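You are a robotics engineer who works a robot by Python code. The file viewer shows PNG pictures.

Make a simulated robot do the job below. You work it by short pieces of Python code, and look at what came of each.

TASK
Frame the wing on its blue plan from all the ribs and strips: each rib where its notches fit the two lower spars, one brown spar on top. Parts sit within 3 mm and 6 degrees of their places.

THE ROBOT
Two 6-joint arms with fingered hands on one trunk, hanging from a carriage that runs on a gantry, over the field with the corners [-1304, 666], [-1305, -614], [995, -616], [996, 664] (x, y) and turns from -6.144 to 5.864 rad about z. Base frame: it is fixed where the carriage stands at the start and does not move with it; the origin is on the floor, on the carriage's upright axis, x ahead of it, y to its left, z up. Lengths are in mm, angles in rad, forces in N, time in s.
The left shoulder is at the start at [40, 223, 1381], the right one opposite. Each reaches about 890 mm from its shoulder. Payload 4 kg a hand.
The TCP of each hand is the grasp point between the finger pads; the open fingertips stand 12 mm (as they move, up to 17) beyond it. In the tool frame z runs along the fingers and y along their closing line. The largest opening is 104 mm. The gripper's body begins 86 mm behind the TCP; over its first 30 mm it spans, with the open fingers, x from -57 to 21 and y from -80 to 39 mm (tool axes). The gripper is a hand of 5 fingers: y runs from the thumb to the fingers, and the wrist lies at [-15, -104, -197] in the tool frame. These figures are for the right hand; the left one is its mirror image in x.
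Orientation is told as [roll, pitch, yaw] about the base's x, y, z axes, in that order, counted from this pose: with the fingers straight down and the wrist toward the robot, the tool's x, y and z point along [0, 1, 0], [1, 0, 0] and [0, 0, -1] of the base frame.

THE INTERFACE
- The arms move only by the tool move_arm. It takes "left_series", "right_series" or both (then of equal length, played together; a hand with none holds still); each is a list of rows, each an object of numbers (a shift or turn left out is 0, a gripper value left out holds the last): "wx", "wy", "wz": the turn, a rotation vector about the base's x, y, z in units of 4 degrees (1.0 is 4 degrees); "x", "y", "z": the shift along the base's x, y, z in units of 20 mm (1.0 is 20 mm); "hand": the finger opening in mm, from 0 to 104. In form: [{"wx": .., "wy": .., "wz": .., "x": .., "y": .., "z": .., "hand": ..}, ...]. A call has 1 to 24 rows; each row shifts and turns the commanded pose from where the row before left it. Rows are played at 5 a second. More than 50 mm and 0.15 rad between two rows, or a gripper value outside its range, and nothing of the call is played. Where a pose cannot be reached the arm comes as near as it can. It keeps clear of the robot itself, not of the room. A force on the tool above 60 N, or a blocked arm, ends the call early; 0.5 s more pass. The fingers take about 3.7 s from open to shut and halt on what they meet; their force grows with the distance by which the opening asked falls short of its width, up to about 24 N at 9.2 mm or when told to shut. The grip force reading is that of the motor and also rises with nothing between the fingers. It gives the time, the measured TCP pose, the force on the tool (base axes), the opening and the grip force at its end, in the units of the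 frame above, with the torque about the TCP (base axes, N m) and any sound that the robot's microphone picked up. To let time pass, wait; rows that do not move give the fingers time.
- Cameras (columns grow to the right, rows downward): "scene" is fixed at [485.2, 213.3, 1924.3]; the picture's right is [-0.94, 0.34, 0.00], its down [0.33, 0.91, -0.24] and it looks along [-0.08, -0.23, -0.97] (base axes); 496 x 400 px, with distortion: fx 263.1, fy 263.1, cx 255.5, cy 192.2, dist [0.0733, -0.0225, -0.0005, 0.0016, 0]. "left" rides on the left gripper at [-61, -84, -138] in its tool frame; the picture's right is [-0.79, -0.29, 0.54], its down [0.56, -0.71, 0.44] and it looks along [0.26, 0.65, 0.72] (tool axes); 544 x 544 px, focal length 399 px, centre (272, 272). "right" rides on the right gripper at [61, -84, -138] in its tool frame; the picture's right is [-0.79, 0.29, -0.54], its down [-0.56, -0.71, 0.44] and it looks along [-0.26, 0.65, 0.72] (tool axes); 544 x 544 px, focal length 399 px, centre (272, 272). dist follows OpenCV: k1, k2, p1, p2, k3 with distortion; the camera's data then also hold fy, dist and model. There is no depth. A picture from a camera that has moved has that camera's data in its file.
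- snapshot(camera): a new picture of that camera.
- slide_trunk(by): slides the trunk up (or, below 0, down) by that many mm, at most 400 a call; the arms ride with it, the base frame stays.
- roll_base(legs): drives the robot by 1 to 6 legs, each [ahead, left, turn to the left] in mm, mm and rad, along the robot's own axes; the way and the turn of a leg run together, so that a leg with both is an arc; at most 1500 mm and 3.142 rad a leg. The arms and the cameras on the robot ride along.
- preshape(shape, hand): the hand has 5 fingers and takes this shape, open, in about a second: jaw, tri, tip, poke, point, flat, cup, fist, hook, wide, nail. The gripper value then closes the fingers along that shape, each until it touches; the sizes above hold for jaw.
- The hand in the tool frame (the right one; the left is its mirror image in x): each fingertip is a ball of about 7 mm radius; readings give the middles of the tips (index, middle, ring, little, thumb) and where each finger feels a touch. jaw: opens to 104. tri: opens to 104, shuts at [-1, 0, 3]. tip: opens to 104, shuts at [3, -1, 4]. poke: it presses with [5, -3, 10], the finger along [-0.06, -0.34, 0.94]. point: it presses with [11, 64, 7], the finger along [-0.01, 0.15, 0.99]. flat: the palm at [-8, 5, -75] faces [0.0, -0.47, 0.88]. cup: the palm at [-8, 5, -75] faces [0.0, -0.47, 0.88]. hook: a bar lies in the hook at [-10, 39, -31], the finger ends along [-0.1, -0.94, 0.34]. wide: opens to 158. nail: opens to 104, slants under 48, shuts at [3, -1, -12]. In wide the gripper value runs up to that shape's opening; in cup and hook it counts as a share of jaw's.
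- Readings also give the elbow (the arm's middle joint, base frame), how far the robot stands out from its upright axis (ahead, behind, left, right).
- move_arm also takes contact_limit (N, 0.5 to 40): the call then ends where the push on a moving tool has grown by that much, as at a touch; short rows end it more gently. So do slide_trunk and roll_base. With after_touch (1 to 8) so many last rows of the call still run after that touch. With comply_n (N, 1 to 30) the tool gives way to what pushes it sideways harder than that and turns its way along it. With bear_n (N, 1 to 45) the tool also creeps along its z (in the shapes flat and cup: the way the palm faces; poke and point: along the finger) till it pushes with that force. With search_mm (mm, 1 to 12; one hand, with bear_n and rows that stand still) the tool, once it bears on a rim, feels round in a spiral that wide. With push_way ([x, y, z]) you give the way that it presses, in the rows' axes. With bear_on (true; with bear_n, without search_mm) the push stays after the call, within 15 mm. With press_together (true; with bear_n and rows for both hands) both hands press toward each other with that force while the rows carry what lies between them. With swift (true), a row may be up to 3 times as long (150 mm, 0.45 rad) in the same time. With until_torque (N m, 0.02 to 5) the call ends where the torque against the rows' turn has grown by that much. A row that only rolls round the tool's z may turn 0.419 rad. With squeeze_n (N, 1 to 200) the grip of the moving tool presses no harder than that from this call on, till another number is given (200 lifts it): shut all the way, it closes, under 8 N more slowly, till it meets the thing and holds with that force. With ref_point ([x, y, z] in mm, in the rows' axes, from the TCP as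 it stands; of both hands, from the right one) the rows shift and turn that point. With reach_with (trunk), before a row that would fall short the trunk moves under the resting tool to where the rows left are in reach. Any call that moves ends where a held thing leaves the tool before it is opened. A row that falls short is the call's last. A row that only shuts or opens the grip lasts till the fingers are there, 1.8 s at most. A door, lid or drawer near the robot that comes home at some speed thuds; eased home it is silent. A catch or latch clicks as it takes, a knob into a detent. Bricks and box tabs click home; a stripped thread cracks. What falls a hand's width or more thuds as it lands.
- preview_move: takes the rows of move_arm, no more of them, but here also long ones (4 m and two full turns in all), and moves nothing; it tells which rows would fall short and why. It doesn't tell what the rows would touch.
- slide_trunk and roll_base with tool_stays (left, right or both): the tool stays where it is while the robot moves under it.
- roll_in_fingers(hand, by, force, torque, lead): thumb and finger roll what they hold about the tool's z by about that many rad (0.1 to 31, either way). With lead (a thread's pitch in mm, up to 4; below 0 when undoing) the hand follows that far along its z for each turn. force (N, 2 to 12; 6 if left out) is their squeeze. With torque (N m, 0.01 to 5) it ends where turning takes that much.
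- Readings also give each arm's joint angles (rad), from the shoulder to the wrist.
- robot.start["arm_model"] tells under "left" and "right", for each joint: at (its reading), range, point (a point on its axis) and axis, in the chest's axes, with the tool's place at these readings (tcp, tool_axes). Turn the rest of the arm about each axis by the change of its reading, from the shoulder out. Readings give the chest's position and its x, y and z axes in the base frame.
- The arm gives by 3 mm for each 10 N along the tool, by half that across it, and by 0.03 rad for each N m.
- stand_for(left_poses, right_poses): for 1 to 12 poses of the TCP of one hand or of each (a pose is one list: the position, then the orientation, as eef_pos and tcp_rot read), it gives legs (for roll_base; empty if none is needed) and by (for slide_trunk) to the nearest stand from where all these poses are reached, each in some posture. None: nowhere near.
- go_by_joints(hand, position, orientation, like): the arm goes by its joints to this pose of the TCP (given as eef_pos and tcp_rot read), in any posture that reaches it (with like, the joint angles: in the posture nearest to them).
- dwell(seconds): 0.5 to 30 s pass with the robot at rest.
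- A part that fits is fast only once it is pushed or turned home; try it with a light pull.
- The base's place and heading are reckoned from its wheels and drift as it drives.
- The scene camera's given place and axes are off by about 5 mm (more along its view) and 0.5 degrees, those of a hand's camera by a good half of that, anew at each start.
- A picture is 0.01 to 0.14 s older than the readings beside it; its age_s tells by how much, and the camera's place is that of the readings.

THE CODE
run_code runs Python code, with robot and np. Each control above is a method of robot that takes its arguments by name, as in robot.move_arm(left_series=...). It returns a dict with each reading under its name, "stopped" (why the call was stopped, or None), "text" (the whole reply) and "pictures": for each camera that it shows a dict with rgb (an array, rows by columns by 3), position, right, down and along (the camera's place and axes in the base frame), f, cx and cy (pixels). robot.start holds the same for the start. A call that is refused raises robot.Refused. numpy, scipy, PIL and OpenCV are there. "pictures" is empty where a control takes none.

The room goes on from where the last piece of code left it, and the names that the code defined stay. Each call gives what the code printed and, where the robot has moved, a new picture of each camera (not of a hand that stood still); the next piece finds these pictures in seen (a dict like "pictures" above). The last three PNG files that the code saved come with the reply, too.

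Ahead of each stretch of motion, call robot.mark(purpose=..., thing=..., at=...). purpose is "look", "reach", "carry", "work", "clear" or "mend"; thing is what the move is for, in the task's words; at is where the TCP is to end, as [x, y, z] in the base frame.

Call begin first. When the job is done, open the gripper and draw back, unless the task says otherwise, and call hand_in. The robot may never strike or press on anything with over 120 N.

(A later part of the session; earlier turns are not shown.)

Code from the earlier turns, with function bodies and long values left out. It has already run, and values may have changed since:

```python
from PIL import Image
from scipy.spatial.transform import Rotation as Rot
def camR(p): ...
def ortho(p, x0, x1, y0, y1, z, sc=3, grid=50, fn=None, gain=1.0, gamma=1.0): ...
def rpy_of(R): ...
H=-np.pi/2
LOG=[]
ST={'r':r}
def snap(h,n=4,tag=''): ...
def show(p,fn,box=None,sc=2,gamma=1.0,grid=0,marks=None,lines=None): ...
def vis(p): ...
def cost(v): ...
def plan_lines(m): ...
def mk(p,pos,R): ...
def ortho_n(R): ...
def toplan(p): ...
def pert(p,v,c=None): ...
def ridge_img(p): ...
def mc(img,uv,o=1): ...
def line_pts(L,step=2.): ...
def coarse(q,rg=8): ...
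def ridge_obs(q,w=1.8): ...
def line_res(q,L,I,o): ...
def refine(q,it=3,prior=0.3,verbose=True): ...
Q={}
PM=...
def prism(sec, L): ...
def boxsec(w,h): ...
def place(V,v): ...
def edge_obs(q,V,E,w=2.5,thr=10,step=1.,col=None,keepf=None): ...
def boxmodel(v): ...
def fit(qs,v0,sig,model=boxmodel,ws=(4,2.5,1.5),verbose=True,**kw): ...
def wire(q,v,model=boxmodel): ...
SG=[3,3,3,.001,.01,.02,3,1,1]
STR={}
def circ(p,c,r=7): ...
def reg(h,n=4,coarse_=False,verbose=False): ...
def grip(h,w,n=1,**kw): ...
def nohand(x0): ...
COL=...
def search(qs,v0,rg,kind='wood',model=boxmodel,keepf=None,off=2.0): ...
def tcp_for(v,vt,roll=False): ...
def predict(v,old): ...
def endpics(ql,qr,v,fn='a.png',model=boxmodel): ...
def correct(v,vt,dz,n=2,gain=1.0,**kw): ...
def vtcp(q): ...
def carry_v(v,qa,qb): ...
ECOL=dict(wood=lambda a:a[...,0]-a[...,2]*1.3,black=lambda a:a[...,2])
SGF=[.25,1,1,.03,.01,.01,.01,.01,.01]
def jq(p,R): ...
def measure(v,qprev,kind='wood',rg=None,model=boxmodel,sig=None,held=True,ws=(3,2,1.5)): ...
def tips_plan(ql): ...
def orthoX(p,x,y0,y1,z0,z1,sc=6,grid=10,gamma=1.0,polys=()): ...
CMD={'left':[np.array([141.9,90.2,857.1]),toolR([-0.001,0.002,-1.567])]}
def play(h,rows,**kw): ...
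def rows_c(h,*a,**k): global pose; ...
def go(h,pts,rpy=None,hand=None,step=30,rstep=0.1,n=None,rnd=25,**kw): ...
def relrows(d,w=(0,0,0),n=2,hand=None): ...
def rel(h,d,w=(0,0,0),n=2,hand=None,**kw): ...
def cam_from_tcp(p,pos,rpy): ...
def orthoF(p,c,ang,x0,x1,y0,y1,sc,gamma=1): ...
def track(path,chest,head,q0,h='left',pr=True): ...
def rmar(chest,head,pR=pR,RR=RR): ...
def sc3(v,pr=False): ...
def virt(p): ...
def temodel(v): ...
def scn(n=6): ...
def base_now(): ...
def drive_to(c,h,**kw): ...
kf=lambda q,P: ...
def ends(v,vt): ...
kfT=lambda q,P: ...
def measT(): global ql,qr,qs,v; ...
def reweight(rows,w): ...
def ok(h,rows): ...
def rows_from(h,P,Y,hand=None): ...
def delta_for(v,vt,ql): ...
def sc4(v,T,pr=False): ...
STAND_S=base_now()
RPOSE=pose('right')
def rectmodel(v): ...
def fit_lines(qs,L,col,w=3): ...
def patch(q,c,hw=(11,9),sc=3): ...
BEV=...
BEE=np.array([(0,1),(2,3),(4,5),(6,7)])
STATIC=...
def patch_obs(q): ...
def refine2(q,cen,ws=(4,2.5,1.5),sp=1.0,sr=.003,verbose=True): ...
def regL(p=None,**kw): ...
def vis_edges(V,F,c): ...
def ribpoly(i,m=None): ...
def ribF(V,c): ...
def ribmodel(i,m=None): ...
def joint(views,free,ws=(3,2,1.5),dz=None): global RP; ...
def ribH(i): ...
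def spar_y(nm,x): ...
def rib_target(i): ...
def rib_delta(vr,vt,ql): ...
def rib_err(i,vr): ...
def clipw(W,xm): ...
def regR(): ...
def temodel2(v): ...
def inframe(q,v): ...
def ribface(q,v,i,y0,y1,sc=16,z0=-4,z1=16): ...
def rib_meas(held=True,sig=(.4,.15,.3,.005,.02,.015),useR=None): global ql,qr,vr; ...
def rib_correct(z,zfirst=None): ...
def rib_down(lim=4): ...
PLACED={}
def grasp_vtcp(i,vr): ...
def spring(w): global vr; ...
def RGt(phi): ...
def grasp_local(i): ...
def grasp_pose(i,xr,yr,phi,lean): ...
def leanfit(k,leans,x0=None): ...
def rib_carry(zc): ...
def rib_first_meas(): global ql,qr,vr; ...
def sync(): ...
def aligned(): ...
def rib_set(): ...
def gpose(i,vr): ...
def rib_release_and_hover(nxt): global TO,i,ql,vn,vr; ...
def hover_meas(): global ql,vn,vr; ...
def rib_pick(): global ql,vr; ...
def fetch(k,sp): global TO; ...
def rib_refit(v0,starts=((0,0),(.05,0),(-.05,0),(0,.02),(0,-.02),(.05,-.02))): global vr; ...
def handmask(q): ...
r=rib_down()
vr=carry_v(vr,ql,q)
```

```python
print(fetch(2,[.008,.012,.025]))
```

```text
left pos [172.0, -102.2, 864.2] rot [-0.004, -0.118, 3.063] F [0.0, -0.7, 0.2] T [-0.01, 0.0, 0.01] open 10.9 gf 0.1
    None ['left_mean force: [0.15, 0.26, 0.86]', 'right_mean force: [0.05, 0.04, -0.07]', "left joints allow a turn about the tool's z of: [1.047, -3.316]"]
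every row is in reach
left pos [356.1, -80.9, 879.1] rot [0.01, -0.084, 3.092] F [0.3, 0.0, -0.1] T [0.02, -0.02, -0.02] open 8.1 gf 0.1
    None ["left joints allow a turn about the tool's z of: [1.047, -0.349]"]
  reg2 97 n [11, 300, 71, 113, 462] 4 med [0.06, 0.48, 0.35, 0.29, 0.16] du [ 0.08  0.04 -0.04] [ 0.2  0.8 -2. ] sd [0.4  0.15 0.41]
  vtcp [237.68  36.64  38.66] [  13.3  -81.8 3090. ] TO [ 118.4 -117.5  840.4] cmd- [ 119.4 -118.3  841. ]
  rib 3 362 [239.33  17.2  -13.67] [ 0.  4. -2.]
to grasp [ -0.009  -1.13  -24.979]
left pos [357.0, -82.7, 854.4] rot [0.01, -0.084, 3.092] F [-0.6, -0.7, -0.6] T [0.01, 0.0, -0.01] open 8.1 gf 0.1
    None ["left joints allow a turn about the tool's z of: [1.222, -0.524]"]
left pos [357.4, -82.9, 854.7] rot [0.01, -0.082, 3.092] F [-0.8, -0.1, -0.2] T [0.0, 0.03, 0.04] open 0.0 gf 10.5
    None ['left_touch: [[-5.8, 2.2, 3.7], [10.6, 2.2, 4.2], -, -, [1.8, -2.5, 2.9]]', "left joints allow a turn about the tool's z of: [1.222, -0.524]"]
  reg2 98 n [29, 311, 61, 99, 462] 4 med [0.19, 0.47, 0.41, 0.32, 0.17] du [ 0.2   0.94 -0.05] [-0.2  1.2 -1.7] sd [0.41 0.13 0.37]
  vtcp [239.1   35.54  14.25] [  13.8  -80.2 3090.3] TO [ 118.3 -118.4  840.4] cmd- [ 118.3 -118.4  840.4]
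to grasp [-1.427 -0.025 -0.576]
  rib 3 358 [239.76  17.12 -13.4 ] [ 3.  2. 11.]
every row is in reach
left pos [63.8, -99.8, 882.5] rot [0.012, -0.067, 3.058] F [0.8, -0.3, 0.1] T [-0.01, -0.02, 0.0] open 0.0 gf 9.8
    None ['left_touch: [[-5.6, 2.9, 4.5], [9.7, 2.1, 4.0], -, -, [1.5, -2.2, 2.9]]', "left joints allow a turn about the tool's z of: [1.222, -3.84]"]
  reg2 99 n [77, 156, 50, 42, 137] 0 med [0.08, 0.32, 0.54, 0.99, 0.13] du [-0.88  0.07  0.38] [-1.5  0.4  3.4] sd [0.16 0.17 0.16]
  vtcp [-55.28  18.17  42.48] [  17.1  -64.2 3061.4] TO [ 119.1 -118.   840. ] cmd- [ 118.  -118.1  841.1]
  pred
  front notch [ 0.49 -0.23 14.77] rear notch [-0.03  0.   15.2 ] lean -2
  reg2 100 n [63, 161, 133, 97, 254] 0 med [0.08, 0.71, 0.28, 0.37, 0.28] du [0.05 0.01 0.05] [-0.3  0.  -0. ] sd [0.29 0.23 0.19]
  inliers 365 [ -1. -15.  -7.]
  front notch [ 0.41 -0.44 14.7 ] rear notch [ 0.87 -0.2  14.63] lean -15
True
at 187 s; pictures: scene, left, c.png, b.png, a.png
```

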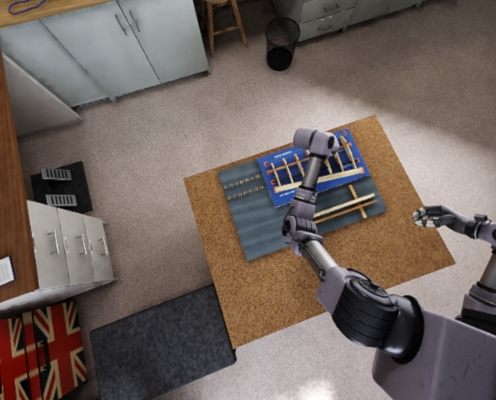

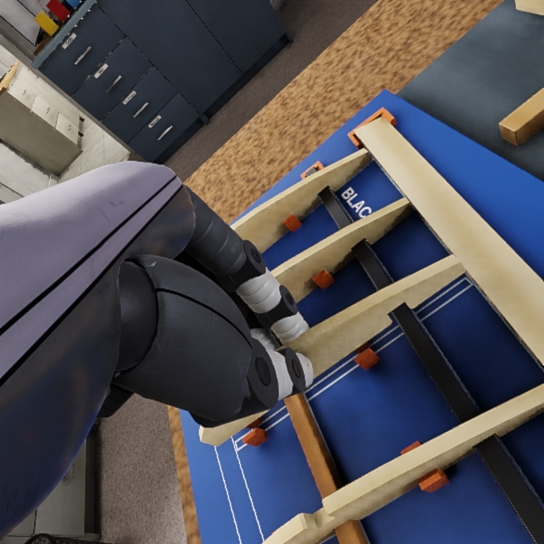

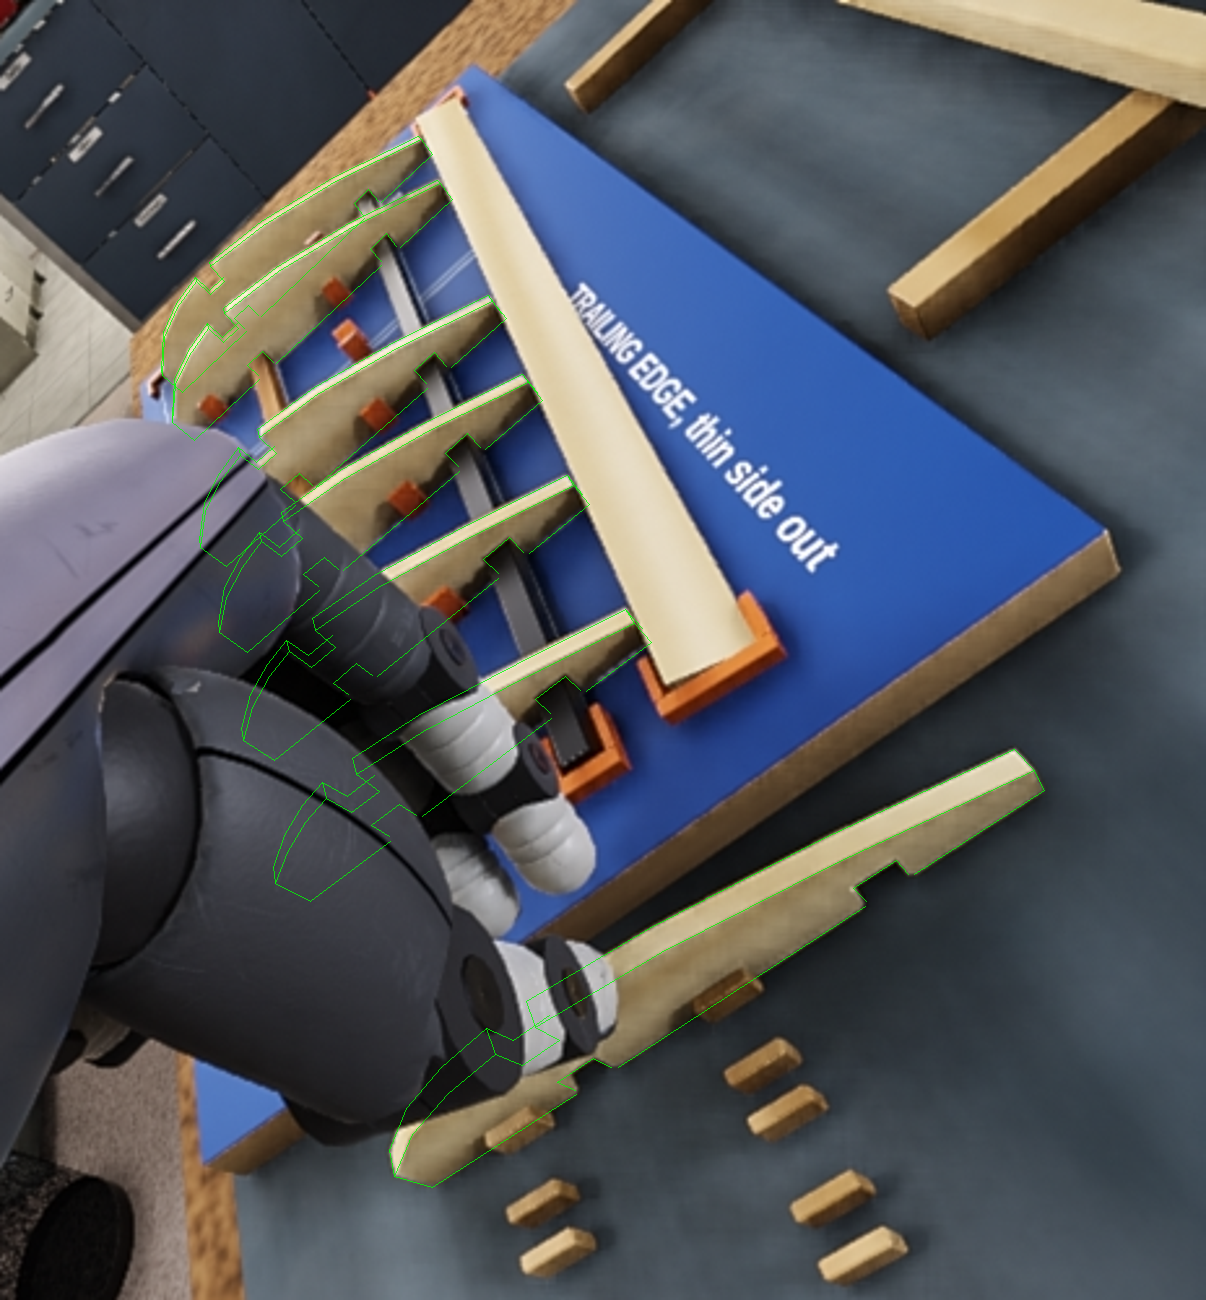

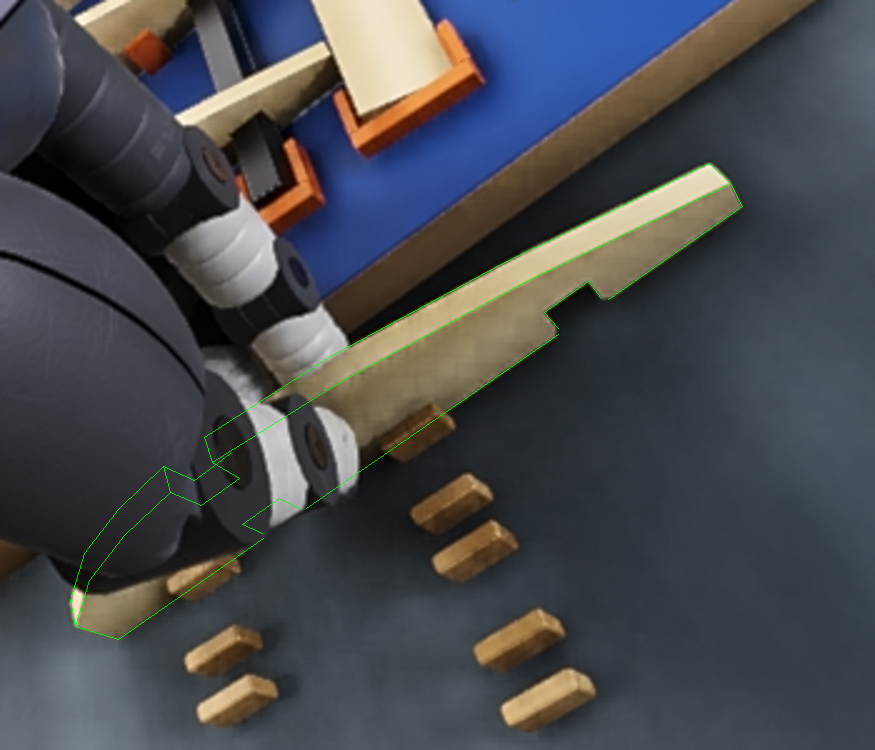

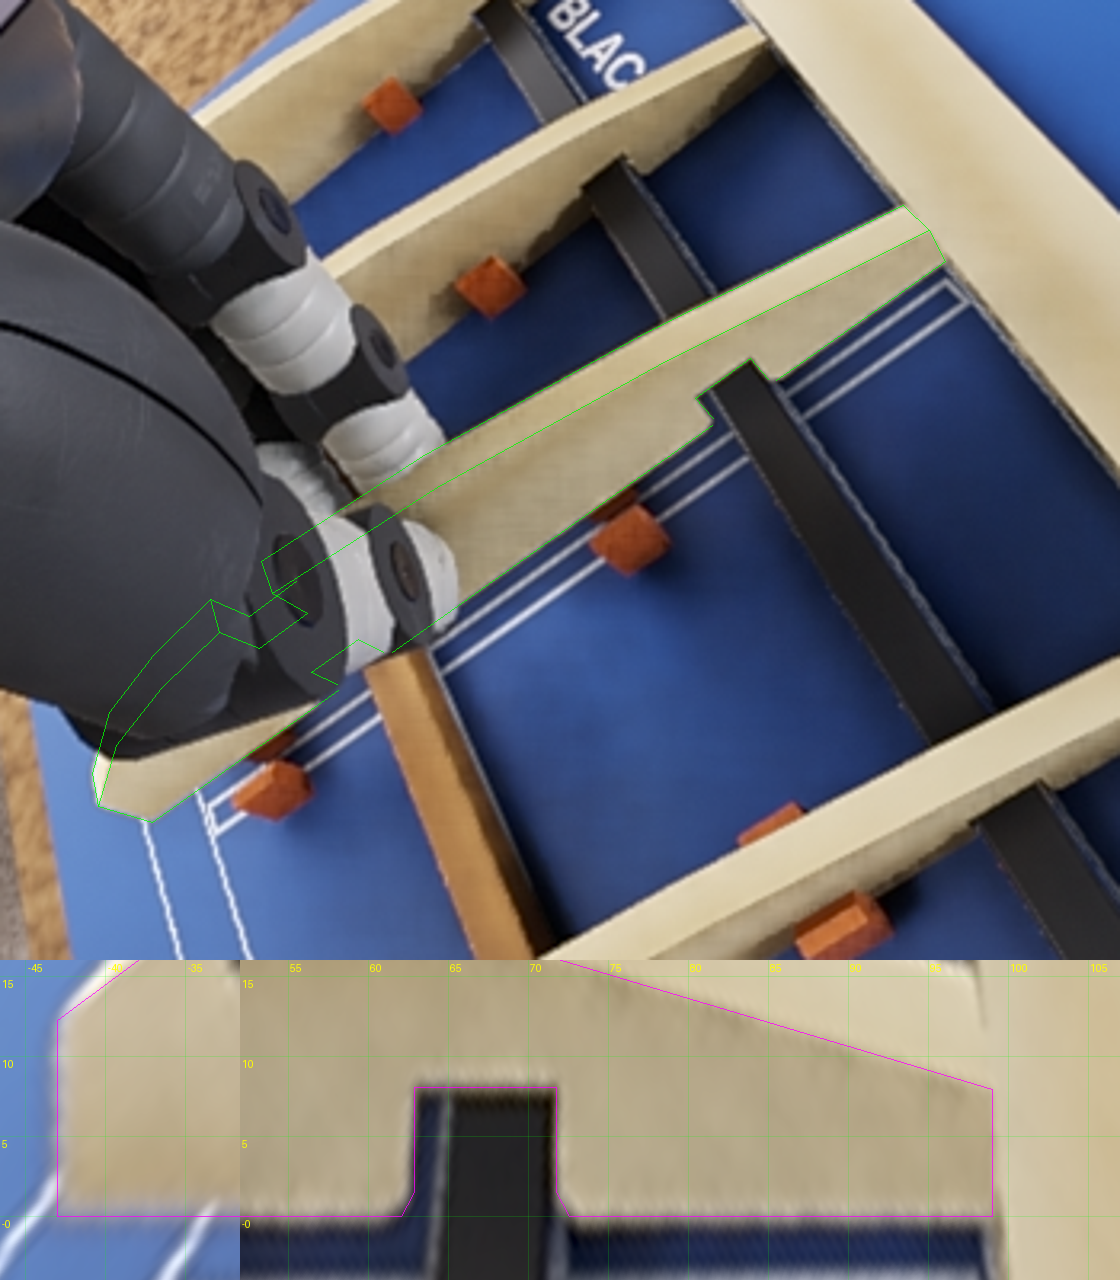

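```python
rib_set()
```

```text
cmd [-0.14  0.29 -4.37] [ 1.1 14.5  6.7]
left pos [62.2, -100.2, 879.5] rot [0.015, -0.083, 3.064] F [-0.8, 0.3, 0.5] T [-0.02, 0.0, 0.0] open 0.0 gf 9.9
    None ['left_touch: [[-7.8, 3.0, 3.8], [10.2, 2.0, 3.5], -, -, [0.3, -2.4, 3.3]]', "left joints allow a turn about the tool's z of: [1.047, -3.665]"]
  reg2 101 n [68, 156, 44, 30, 137] 0 med [0.1, 0.42, 0.21, 0.39, 0.17] du [0.36 0.53 0.09] [-1.  0.  1.] sd [0.16 0.14 0.17]
  vtcp [-55.64  18.23  39.19] [  19.5  -79.9 3064.9] TO [ 117.8 -118.4  840.3] cmd- [ 118.7 -117.3  839.9]
  pred
  front notch [-0.32 -0.41 11.43] rear notch [-0.12 -0.17 11.27] lean 1
  reg2 102 n [60, 155, 140, 89, 254] 0 med [0.07, 0.66, 0.27, 0.37, 0.33] du [ 0.03  0.02 -0.02] [-0.1 -0.  -0. ] sd [0.29 0.24 0.19]
fit [-55.33  -0.6   11.52] rpy mrad [-11.    7.9   0.1] [] [355, 281] rms 0.23
  front notch [-0.33 -0.61 11.52] rear notch [-0.34 -0.38 10.78] lean 8
left pos [62.1, -99.7, 867.4] rot [0.015, -0.083, 3.064] F [-0.8, -0.3, 1.5] T [0.03, -0.01, 0.02] open 0.0 gf 9.6
    stopped in row 8 (left hand): the force on the tool changed by as much as was asked; the commanded pose now lies on the row's line, as far along as the tool got ['left_touch: [[-6.5, 2.8, 4.3], [10.2, 2.0, 2.1], -, -, [0.9, -2.1, 2.6]]', "left joints allow a turn about the tool's z of: [1.047, -3.665]", "stopped in row 8 (left hand): the force on the tool changed by as much as was asked; the commanded pose now lies on the row's line, as far along as the tool got"]
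  reg2 103 n [57, 157, 39, 24, 130] 0 med [0.11, 0.43, 0.27, 0.38, 0.08] du [0.39 0.29 0.79] [-1.5 -0.6  0.5] sd [0.72 0.16 0.16]
  vtcp [-55.71  18.49  27.79] [  20.   -79.3 3064.4] TO [ 117.8 -118.2  839.6] cmd- [ 117.8 -118.2  839.6]
  pred
  front notch [-0.4  -0.37  0.13] rear notch [-0.38 -0.13 -0.65] lean 7
  reg2 104 n [61, 157, 124, 86, 243] 0 med [0.02, 0.71, 0.29, 0.38, 0.32] du [ 0.04 -0.01  0.04] [-0.1 -0.1 -0.1] sd [0.29 0.24 0.19]
fit [-55.26  -0.13   0.53] rpy mrad [-0.5 11.1 -0.6] [] [332, 271] rms 0.22
  front notch [-0.26 -0.14  0.53] rear notch [-0.22  0.1   0.5 ] lean 11
at 191 s; pictures: scene, left, a.png
```

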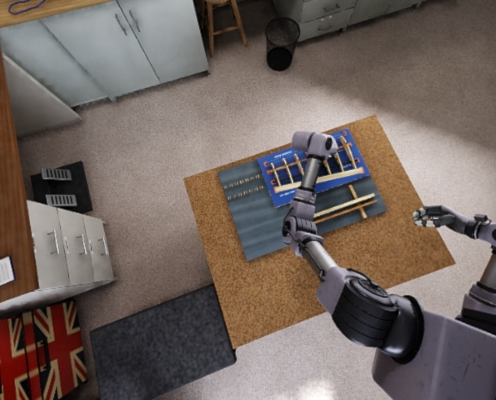

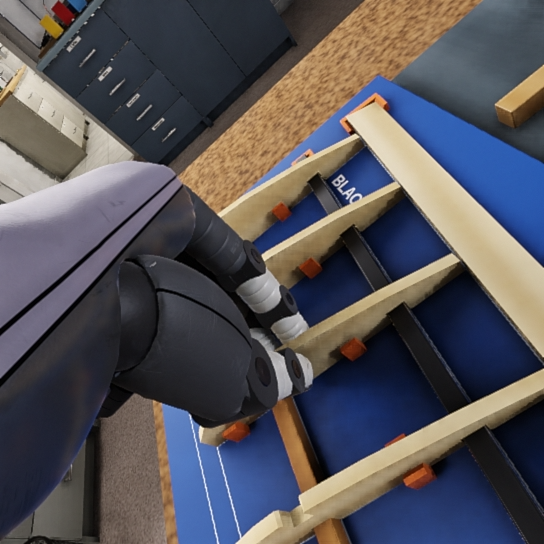

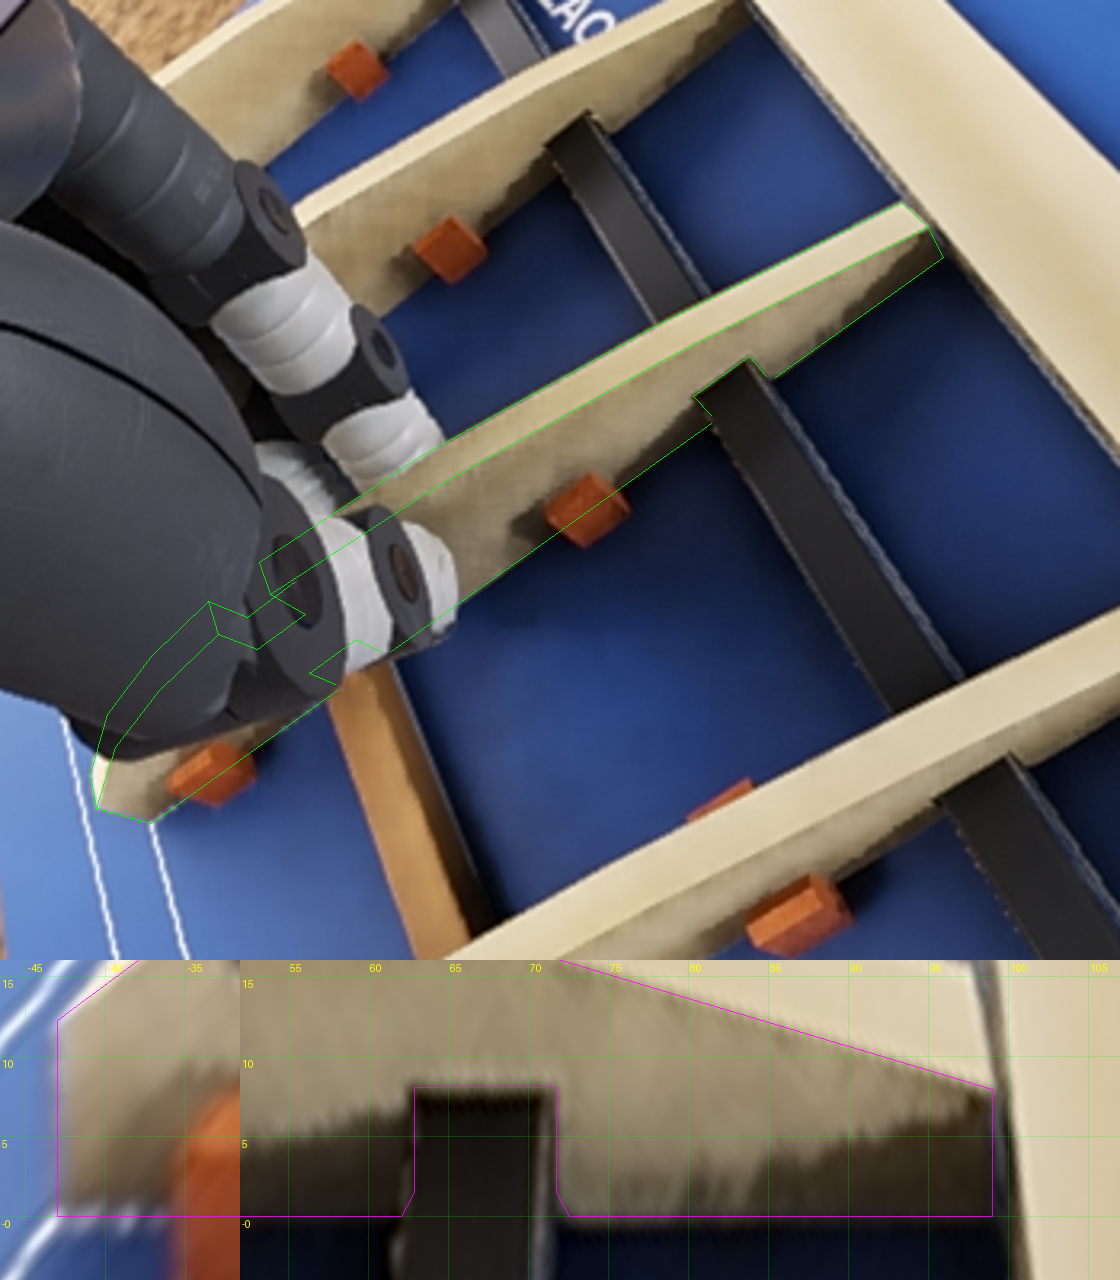

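```python
np.set_printoptions(suppress=True,precision=3,linewidth=160)
print(STR);print(STATIC.keys() if isinstance(STATIC,dict) else STATIC);print(PM);print(SG,SGF);print(ECOL,COL);print(RPOSE,STAND_S,H);print(CMD);print(PLACED)
print([k for k in r.keys()])
```

```text
{'b1': array([  2.698, 181.026,   2.147,  -0.   ,   0.001,  -0.   , 379.031,   7.688,   8.521]), 'k': array([  2.945, 208.955,   2.054,   0.   ,   0.001,  -0.   , 379.533,   7.652,   6.981]), 'le': array([  3.05 , 237.929,   4.257,   0.   ,   0.001,   0.   , 379.976,  11.78 ,  10.398]), 'b2': array([  2.911, 265.93 ,   2.074,   0.   ,   0.   ,  -0.   , 380.044,   7.984,   7.468])}
dict_keys(['b', 'k', 'te'])
{'hw': np.float64(2.264509176575598), 'sw': np.float64(4.0007750966234665), 'rc': np.float64(63.08982250659937), 'rs': np.float64(-0.07707270257398213), 'rw': np.float64(3.9981519847333007), 't0': np.float64(93.81020960749099), 'ts': np.float64(-0.11257203190965304), 't1': np.float64(113.81836186244311), 'l0': np.float64(-41.0576808557489), 'ls': np.float64(0.04950017645436361), 'l1': np.float64(-53.04678655343423)}
[3, 3, 3, 0.001, 0.01, 0.02, 3, 1, 1] [0.25, 1, 1, 0.03, 0.01, 0.01, 0.01, 0.01, 0.01]
{'wood': <function <lambda> at 0x7f22c2343f60>, 'black': <function <lambda> at 0x7f22bf24ff60>, 'pale': <function <lambda> at 0x7f22c232ede0>, 'blue': <function <lambda> at 0x7f22bf263100>, 'B': <function <lambda> at 0x7f22bf24fb00>} {'wood': <function <lambda> at 0x7f22c23422a0>, 'black': <function <lambda> at 0x7f22c2340540>, 'pale': <function <lambda> at 0x7f22c232f7e0>}
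(array([-164.7,  -34.6,  960.7]), array([[ 0.752,  0.412,  0.513],
       [-0.069, -0.726,  0.684],
       [ 0.655, -0.551, -0.518]])) (array([-307.3,  339.5, 1380.4]), np.float64(-1.1361325903646795)) -1.5707963267948966
{'left': [array([ 62.1, -99.7, 867.4]), array([[-0.076, -0.994, -0.084],
       [-0.997,  0.077, -0.009],
       [ 0.015,  0.083, -0.996]])], 'right': [array([-112.5,  262.6,  961.9]), array([[ 0.246, -0.492,  0.835],
       [-0.713, -0.676, -0.188],
       [ 0.657, -0.549, -0.517]])]}
{1: array([-109.956,    0.02 ,    0.025,    0.005,    0.009,    0.003]), 5: array([109.931,   0.13 ,  -0.195,   0.009,  -0.027,  -0.005]), 3: array([-0.143, -0.4  , -0.633,  0.003, -0.025,  0.004]), 0: array([-165.098,   -0.506,   -0.109,    0.001,   -0.009,   -0.001]), 6: array([164.401,   0.335,  -0.423,  -0.   ,  -0.014,   0.001]), 4: array([55.118, -0.345,  0.222,  0.004, -0.015, -0.001])}
['stopped', 'text', 'clock', 'left_eef_pos', 'left_tcp_rot', 'left_contact_force', 'left_torque', 'left_opening', 'left_finger_force', 'left_shape', 'left_fingertips', 'left_touch', 'left_joint angles', 'left_elbow', 'right_eef_pos', 'right_tcp_rot', 'right_contact_force', 'right_torque', 'right_opening', 'right_finger_force', 'right_shape', 'right_fingertips', 'right_joint angles', 'right_elbow', "left joints allow a turn about the tool's z of", 'trunk travel left (down, up)', 'robot x, y, heading', 'stands out', 'chest position', 'chest axes', 'pictures']
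at 191 s; pictures: none, as the robot has not moved
```

```python
q0=ST['r']['left_joint angles']
path=[((239,-24,915),-2.075),((141,120,880),H-.035),((141,120,852),H-.035),((141,146,851),H-.035),((141,0,910),H),((141,-165,900),H),((141,-165,855),H),((141,-118,872),H-.05)]
track(path,(-307,339.5,1332),-1.136,q0)
print([(k,LOG[k]['cam'],Q[k]['position'].round()) for k in sorted(Q) if k<60])
ims=[np.array(ortho(Q[k],-220,220,-80,20,0,sc=3,grid=50)) for k in (5,55,99)]
Image.fromarray(np.vstack(ims)).save('a.png')
qr=Q[104];show(qr,'b.png',sc=2)
```

```text
[239 -24 915] -2.08 [ 0.44  0.4   0.    1.48  0.91 -1.54 -0.89] 0.47
    [141 120 880] -1.61 [-0.28  0.5   0.    2.17  0.61 -1.19 -0.19] 0.34
    [141 120 852] -1.61 [-0.28  0.44  0.    2.1   0.6  -1.14 -0.27] 0.41
    [141 146 851] -1.61 [-0.38  0.53  0.    2.14  0.63 -1.06 -0.22] 0.37
    [141   0 910] -1.57 [ 0.13  0.15  0.    1.95  0.39 -1.46 -0.33] 0.55
    [ 141 -165  900] -1.57 [ 0.56 -0.07  0.    1.29  0.2  -1.26 -0.42] 0.33
    [ 141 -165  855] -1.57 [ 0.55 -0.06  0.    1.17  0.21 -1.12 -0.45] 0.34
    [ 141 -118  872] -1.62 [ 0.42 -0.02  0.    1.43  0.28 -1.28 -0.48] 0.38
[(0, 'left', array([ 94.,  94., 409.])), (3, 'left', array([ 83., 251., 296.])), (4, 'left', array([ -6., 265., 227.])), (5, 'right', array([-345.,   47.,  274.])), (7, 'left', array([-34., 263., 157.])), (8, 'right', array([-345.,   47.,  274.])), (9, 'left', array([-34., 263., 148.])), (10, 'right', array([-345.,   47.,  274.])), (11, 'left', array([-35.,  83., 157.])), (12, 'right', array([-345.,   47.,  274.])), (13, 'left', array([-36.,  85., 155.])), (14, 'right', array([-345.,   47.,  274.])), (15, 'left', array([-36.,  84., 154.])), (16, 'right', array([-345.,   47.,  274.])), (17, 'left', array([-36.,  84., 153.])), (18, 'right', array([-345.,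   47.,  274.])), (19, 'left', array([-36.,  83., 152.])), (20, 'right', array([-345.,   47.,  274.])), (21, 'left', array([-36.,  84., 152.])), (22, 'right', array([-345.,   47.,  274.])), (23, 'left', array([-35., 291., 154.])), (24, 'right', array([-345.,   47.,  274.])), (32, 'left', array([ 50.,  23., 148.])), (33, 'right', array([-342.,   47.,  274.])), (35, 'left', array([ 53.,  22., 141.])), (36, 'right', array([-341.,   47.,  274.])), (38, 'left', array([ 53.,  21., 136.])), (39, 'right', array([-341.,   47.,  274.])), (41, 'left', array([ 53.,  22., 136.])), (42, 'right', array([-341.,   47.,  274.])), (44, 'left', array([-31., 293., 157.])), (45, 'right', array([-341.,   47.,  274.])), (46, 'left', array([-31., 293., 149.])), (47, 'right', array([-342.,   47.,  274.])), (48, 'left', array([-26., 150., 158.])), (49, 'right', array([-341.,   47.,  274.])), (50, 'left', array([-24., 150., 152.])), (51, 'right', array([-341.,   47.,  274.])), (52, 'left', array([-24., 150., 152.])), (53, 'right', array([-341.,   47.,  274.])), (54, 'left', array([-27., 150., 212.])), (55, 'right', array([-341.,   47.,  274.])), (56, 'left', array([-64., 175., 213.])), (58, 'left', array([407.,  95., 219.])), (59, 'left', array([480.,  91., 165.]))]
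at 191 s; pictures: a.png, b.png
```

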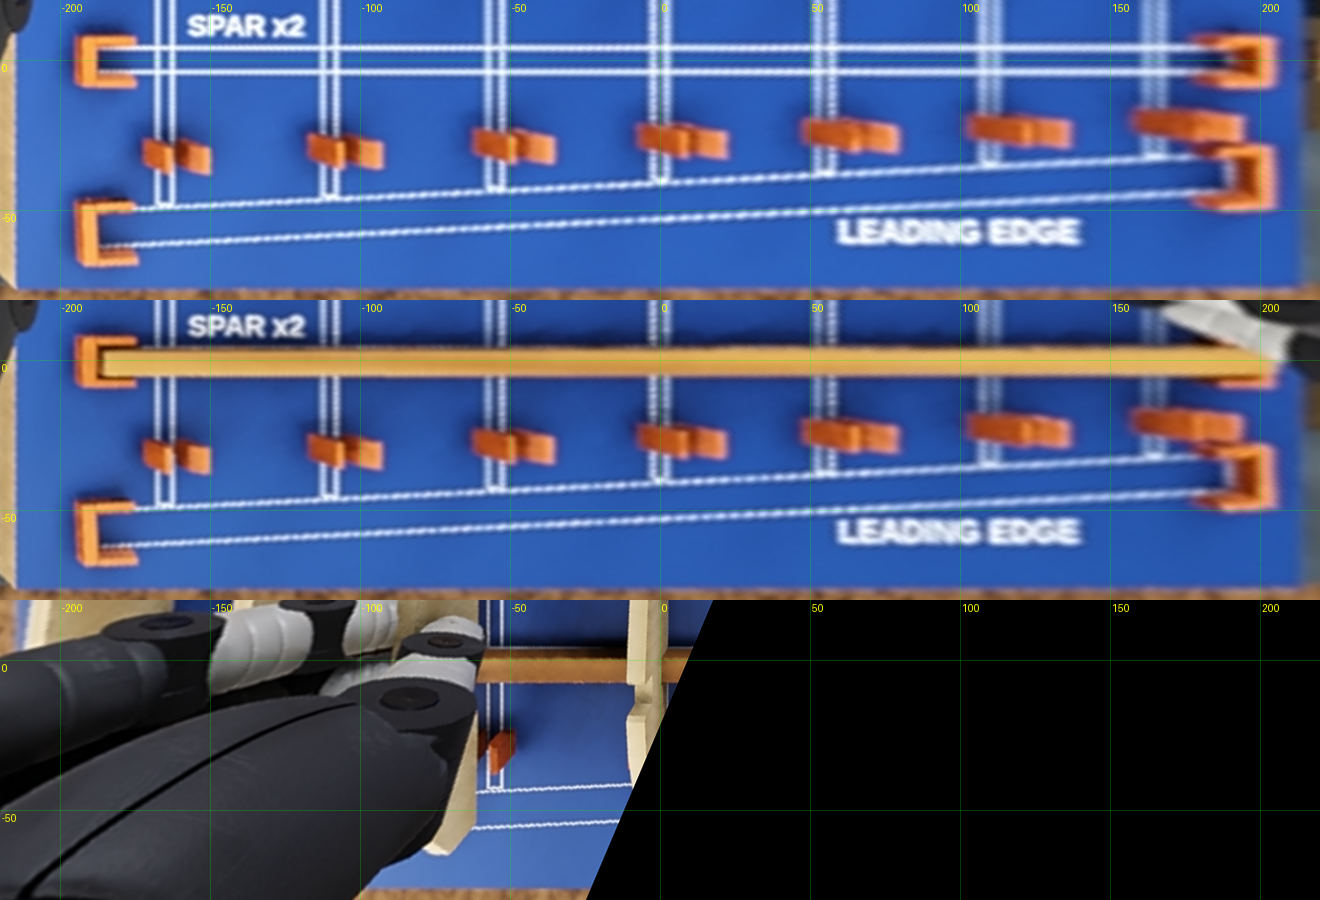

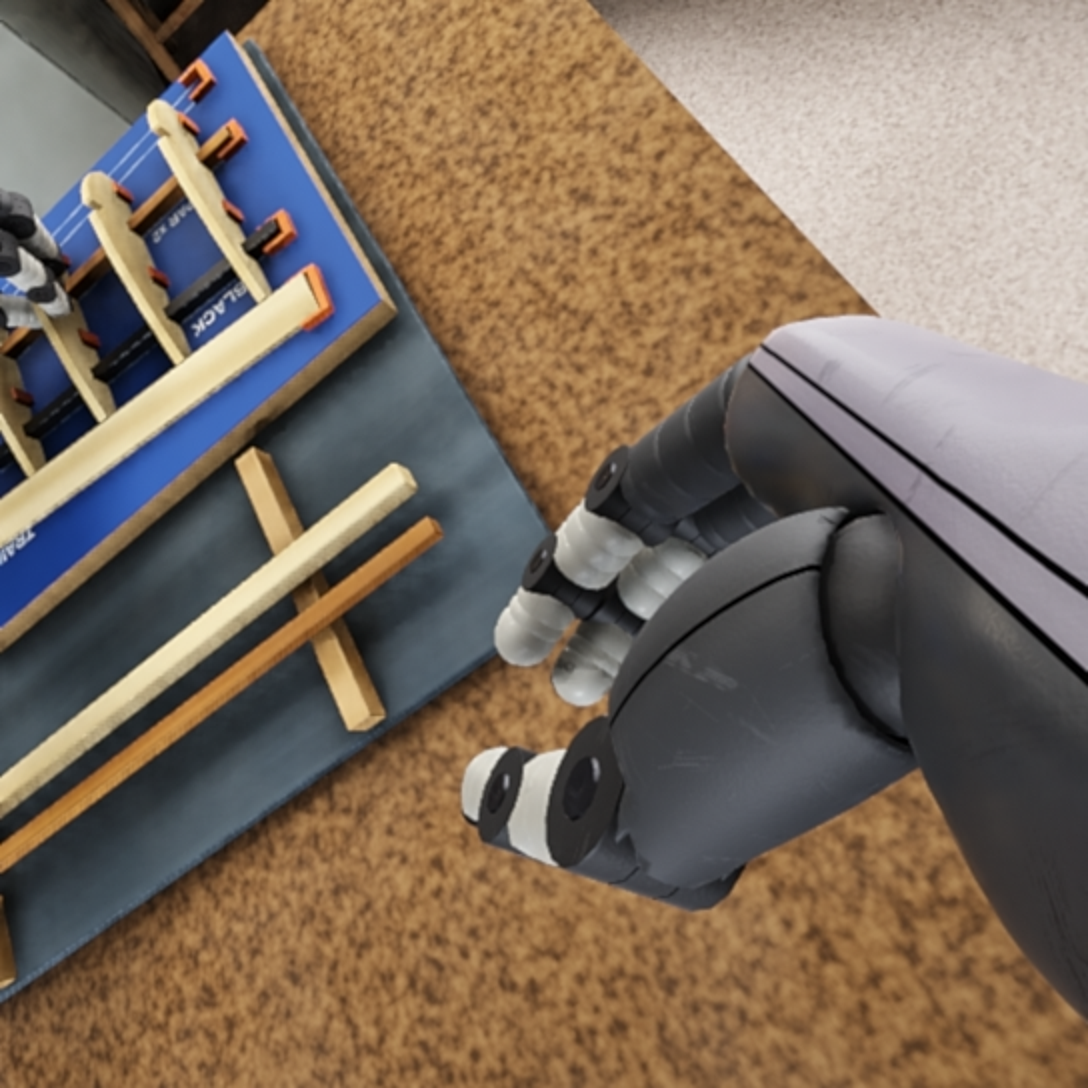

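```python
for k in (7,9,19,21,23,44,46,50,52): a,R=vtcp(Q[k]);print(k,a.round(2),(rpy_of(R)-[0,0,H]).round(3),LOG[k]['tips'][[0,1,4]].tolist())
qs_=[Q[104],Q[87],Q[92]]
v=STR['le'].copy();v[1]=240;v[7:]=12,12;v[2]=4.1
v=search(qs_,v,[2,4,0,0,0,.02,0,0,0],'pale');print(v)
vle=fit(qs_,v,[2,2,.3,.001,.001,.02,.01,.5,.5],col=ECOL['pale'])
v=STR['b2'].copy();v[7:]=8,8
vb2=fit(qs_,v,[2,2,.3,.001,.001,.02,.01,.5,.5],col=ECOL['wood'])
show(Q[104],'a.png',(0,200,260,460),4,lines=wire(Q[104],vle)+wire(Q[104],vb2))
show(Q[92],'b.png',(300,0,544,140),5,lines=wire(Q[92],vle)+wire(Q[92],vb2))
```

```text
7 [ 24.92 179.34  19.31] [-0.     0.005 -0.002] [[-7.3, 13.5, 4.3], [10.1, 13.8, 4.1], [0.3, -14.9, 2.4]]
9 [ 24.95 179.09  10.29] [ 0.     0.004 -0.002] [[-6.1, 7.8, 4.2], [9.9, 7.4, 3.6], [0.1, -10.2, 2.8]]
19 [21.79 -2.45 14.85] [ 0.011  0.009 -0.039] [[-6.1, 7.8, 4.2], [9.9, 7.4, 3.6], [0.1, -10.2, 2.8]]
21 [22.15 -1.51 14.95] [ 0.011  0.009 -0.039] [[-7.7, 12.2, 3.6], [9.8, 12.5, 4.3], [1.1, -15.9, 2.5]]
23 [ 25.64 207.7   16.44] [0.001 0.004 0.006] [[-6.8, 13.6, -10.5], [10.5, -4.0, -47.6], [-1.3, -15.7, -12.9]]
44 [ 25.25 207.09  19.74] [-0.     0.006 -0.035] [[-6.4, 14.9, 4.5], [9.6, 14.1, 3.7], [-0.8, -15.1, 3.5]]
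46 [ 25.23 206.82  11.27] [ 0.     0.005 -0.035] [[-5.1, 8.4, 3.7], [9.7, 8.6, 4.1], [0.8, -9.6, 1.9]]
50 [22.4  58.79 14.52] [-0.009  0.003 -0.138] [[-6.7, 8.4, 3.9], [9.7, 8.6, 4.1], [0.8, -9.6, 1.9]]
52 [22.63 58.92 14.65] [-0.008  0.003 -0.139] [[-7.2, 11.6, 4.2], [10.1, 12.1, 4.4], [-0.2, -14.9, 3.2]]
[  2.393 239.639   4.1     0.      0.001   0.    379.976  12.     12.   ]
fit [  3.34 239.66   3.98] rpy mrad [0.  0.4 1.7] [379.98  11.72  10.29] [541, 736, 694] rms 0.15
fit [  3.21 266.3    2.41] rpy mrad [0.  1.6 1.3] [380.04   8.4    8.09] [549, 254, 260] rms 0.16
at 191 s; pictures: a.png, b.png
```

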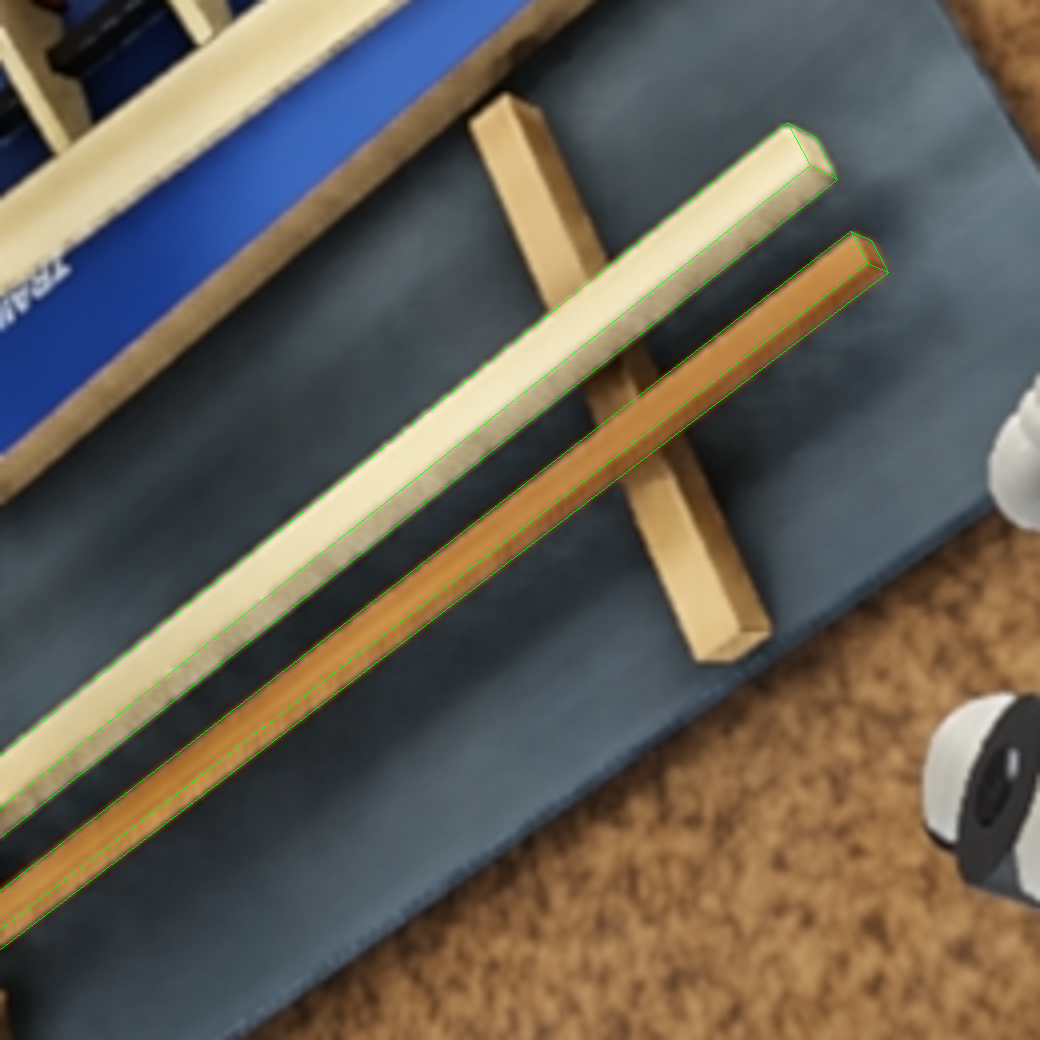

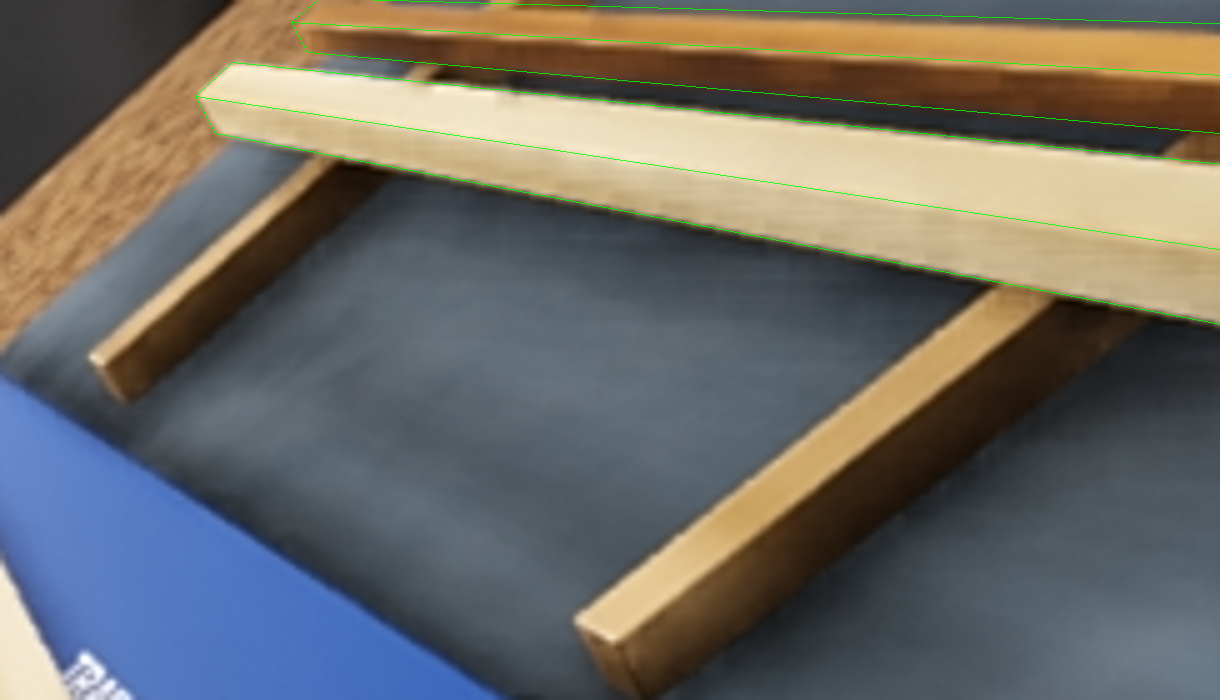

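```python
PLACED[2]=vr.copy();STR['le']=vle.copy();STR['le'][2]=4.1
p0=CMD['left'][0].copy()
robot.mark(purpose='clear',thing='rib 3',at=[float(x) for x in p0+[0,0,35]])
play('left',[dict(hand=12.)])
c0,h0=base_now();cs,hs=np.array([-307,339.5,c0[2]]),-1.136
gle=np.array([29.5,237.3,13.0])+[116,-117.7,840.5]
Rz=Rot.from_euler('z',h0-hs).as_matrix();pt=c0+Rz@(gle+[0,0,42]-cs);print(pt)
rows=rows_c('left',[[p0[0],p0[1],910],[130,12,910],pt],[0,0,H-.035+h0-hs],hand=16,step=25,rnd=14,n=12)
rows=reweight(rows,[0,0,.3]+[1]*8+[.5])
print(np.array([[w['x']*20,w['y']*20,w['z']*20,w['wz']] for w in rows]).round(1))
if ok('left',rows):
    robot.mark(purpose='reach',thing='leading edge strip',at=[float(x) for x in gle])
    r=play('left',rows)
    if not r['stopped']: drive_to(cs,hs)
```

```text
left pos [62.0, -99.7, 867.0] rot [0.015, -0.083, 3.064] F [-0.5, 0.5, 0.6] T [0.0, -0.01, 0.05] open 10.6 gf 0.0
    None ['left_mean force: [0.12, 0.02, 0.48]', 'right_mean force: [0.04, 0.01, -0.18]', "left joints allow a turn about the tool's z of: [1.047, -3.665]"]
[153.702  44.784 895.5  ]
[[ 0.   0.   5.7  0. ]
 [ 0.   0.  13.8  0. ]
 [ 2.2  3.6 20.3  0.2]
 [10.8 17.8  2.8  0.8]
 [11.1 18.3  0.   0.8]
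 [11.1 18.3  0.   0.8]
 [11.1 18.3  0.   0.8]
 [11.1 18.3  0.   0.8]
 [11.4 18.1 -1.5  0.8]
 [11.8 16.7 -6.4  0.8]
 [ 7.6 10.5 -4.7  0.8]
 [ 3.1  4.3 -1.9  0.4]]
every row is in reach
left pos [154.7, 45.5, 895.4] rot [0.006, -0.003, -2.751] F [-0.6, -0.8, 0.5] T [0.0, -0.01, 0.01] open 13.8 gf 0.0
    None ["left joints allow a turn about the tool's z of: [1.396, -2.443]"]
left pos [147.4, 122.8, 894.9] rot [0.005, 0.0, -1.602] F [-0.1, 0.0, -0.4] T [0.01, 0.0, 0.0] open 13.8 gf 0.1
right pos [-161.2, -33.5, 961.6] rot [0.904, 0.582, -1.049] F [0.3, -0.6, -0.1] T [0.05, 0.02, 0.04] open 19.8 gf 0.1
    None ['cut short: leg 1']
(array([-307.1,  339.6, 1331.3]), np.float64(-1.1301819954563253))
at 199 s; pictures: scene, right, left
```

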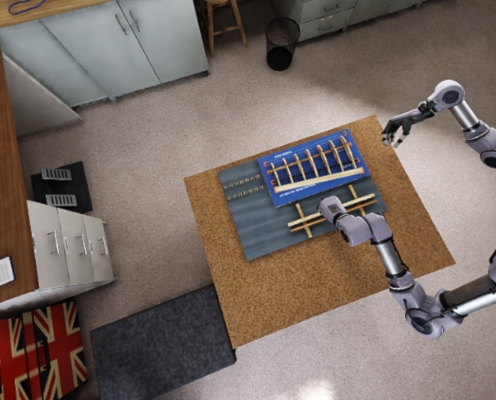

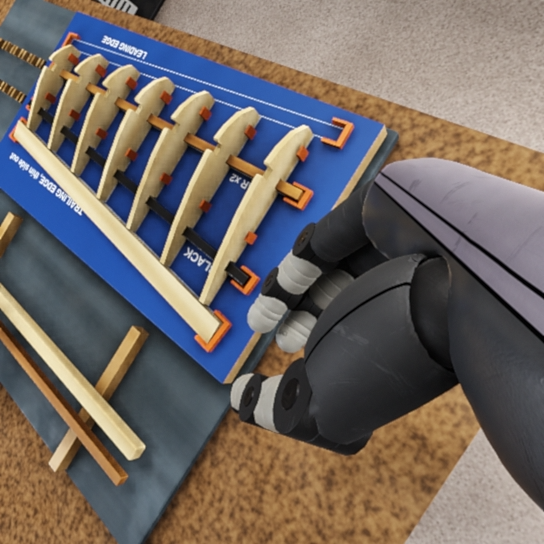

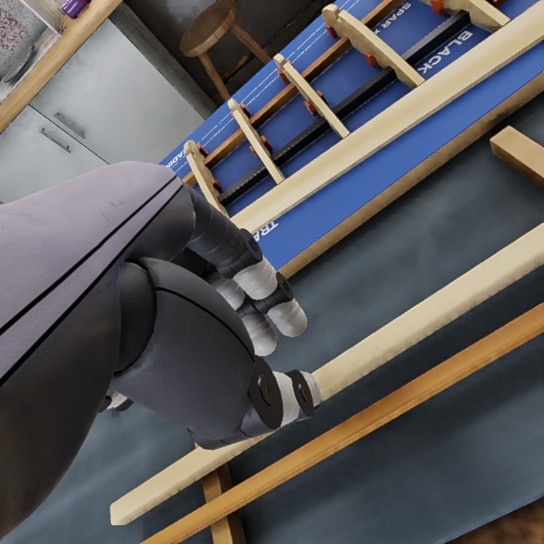

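```python
TO=np.array([116.,-117.7,840.5])
p=snap('right',6);b=Q[55];a=LOG[55]
dRr=camR(p).T@camR(a)
q=mk(p,b['position']+p['position']-a['position'],camR(b)@dRr.T)
q=refine2(q,np.array([-100,50,0.]),ws=(6,4,2.5,1.5),sp=3,sr=.006);q=refine2(q,np.array([-100,50,0.]),sp=1,sr=.003);Q[p['id']]=q;qr=q
ql=regL(ws=(7,4,2.5,1.5),sp=3,sr=.005)
def allwires(q):
    W=[]
    for nm,(vv,md,kind,xm) in STATIC.items(): W+=wire(q,vv,md)
    for k,vv in PLACED.items(): W+=wire(q,vv,ribmodel(k))
    return W+[np.array(e) for e in BEV[BEE]]
show(qr,'a.png',(0,0,400,500),2.6,lines=allwires(qr)+wire(qr,vle)+wire(qr,vb2))
show(ql,'b.png',(90,0,544,544),2.4,lines=allwires(ql)+wire(ql,vle)+wire(ql,vb2))
```

```text
reg2 105 n [255, 477, 254, 171, 322] 8 med [0.05, 0.07, 0.53, 0.4, 0.2] du [ 0.77 -1.1  -0.43] [-0.2  1.5 -1.4] sd [0.46 0.09 0.22]
  reg2 105 n [255, 477, 254, 172, 322] 8 med [0.05, 0.06, 0.53, 0.4, 0.17] du [ 0.06 -0.   -0.01] [ 0.   0.1 -0. ] sd [0.41 0.09 0.21]
  reg2 106 n [155, 175, 224, 202, 266] 1 med [0.09, 0.42, 0.29, 0.29, 0.21] du [-0.26  0.36  0.24] [-2.3 -0.3  0.9] sd [0.94 1.04 1.32]
  vtcp [ 31.14 240.86  54.64] [    8.8     0.8 -1601.1] TO [ 116.3 -118.1  840.3] cmd- [ 116.3 -118.1  840.3]
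at 199 s; pictures: a.png, b.png
```

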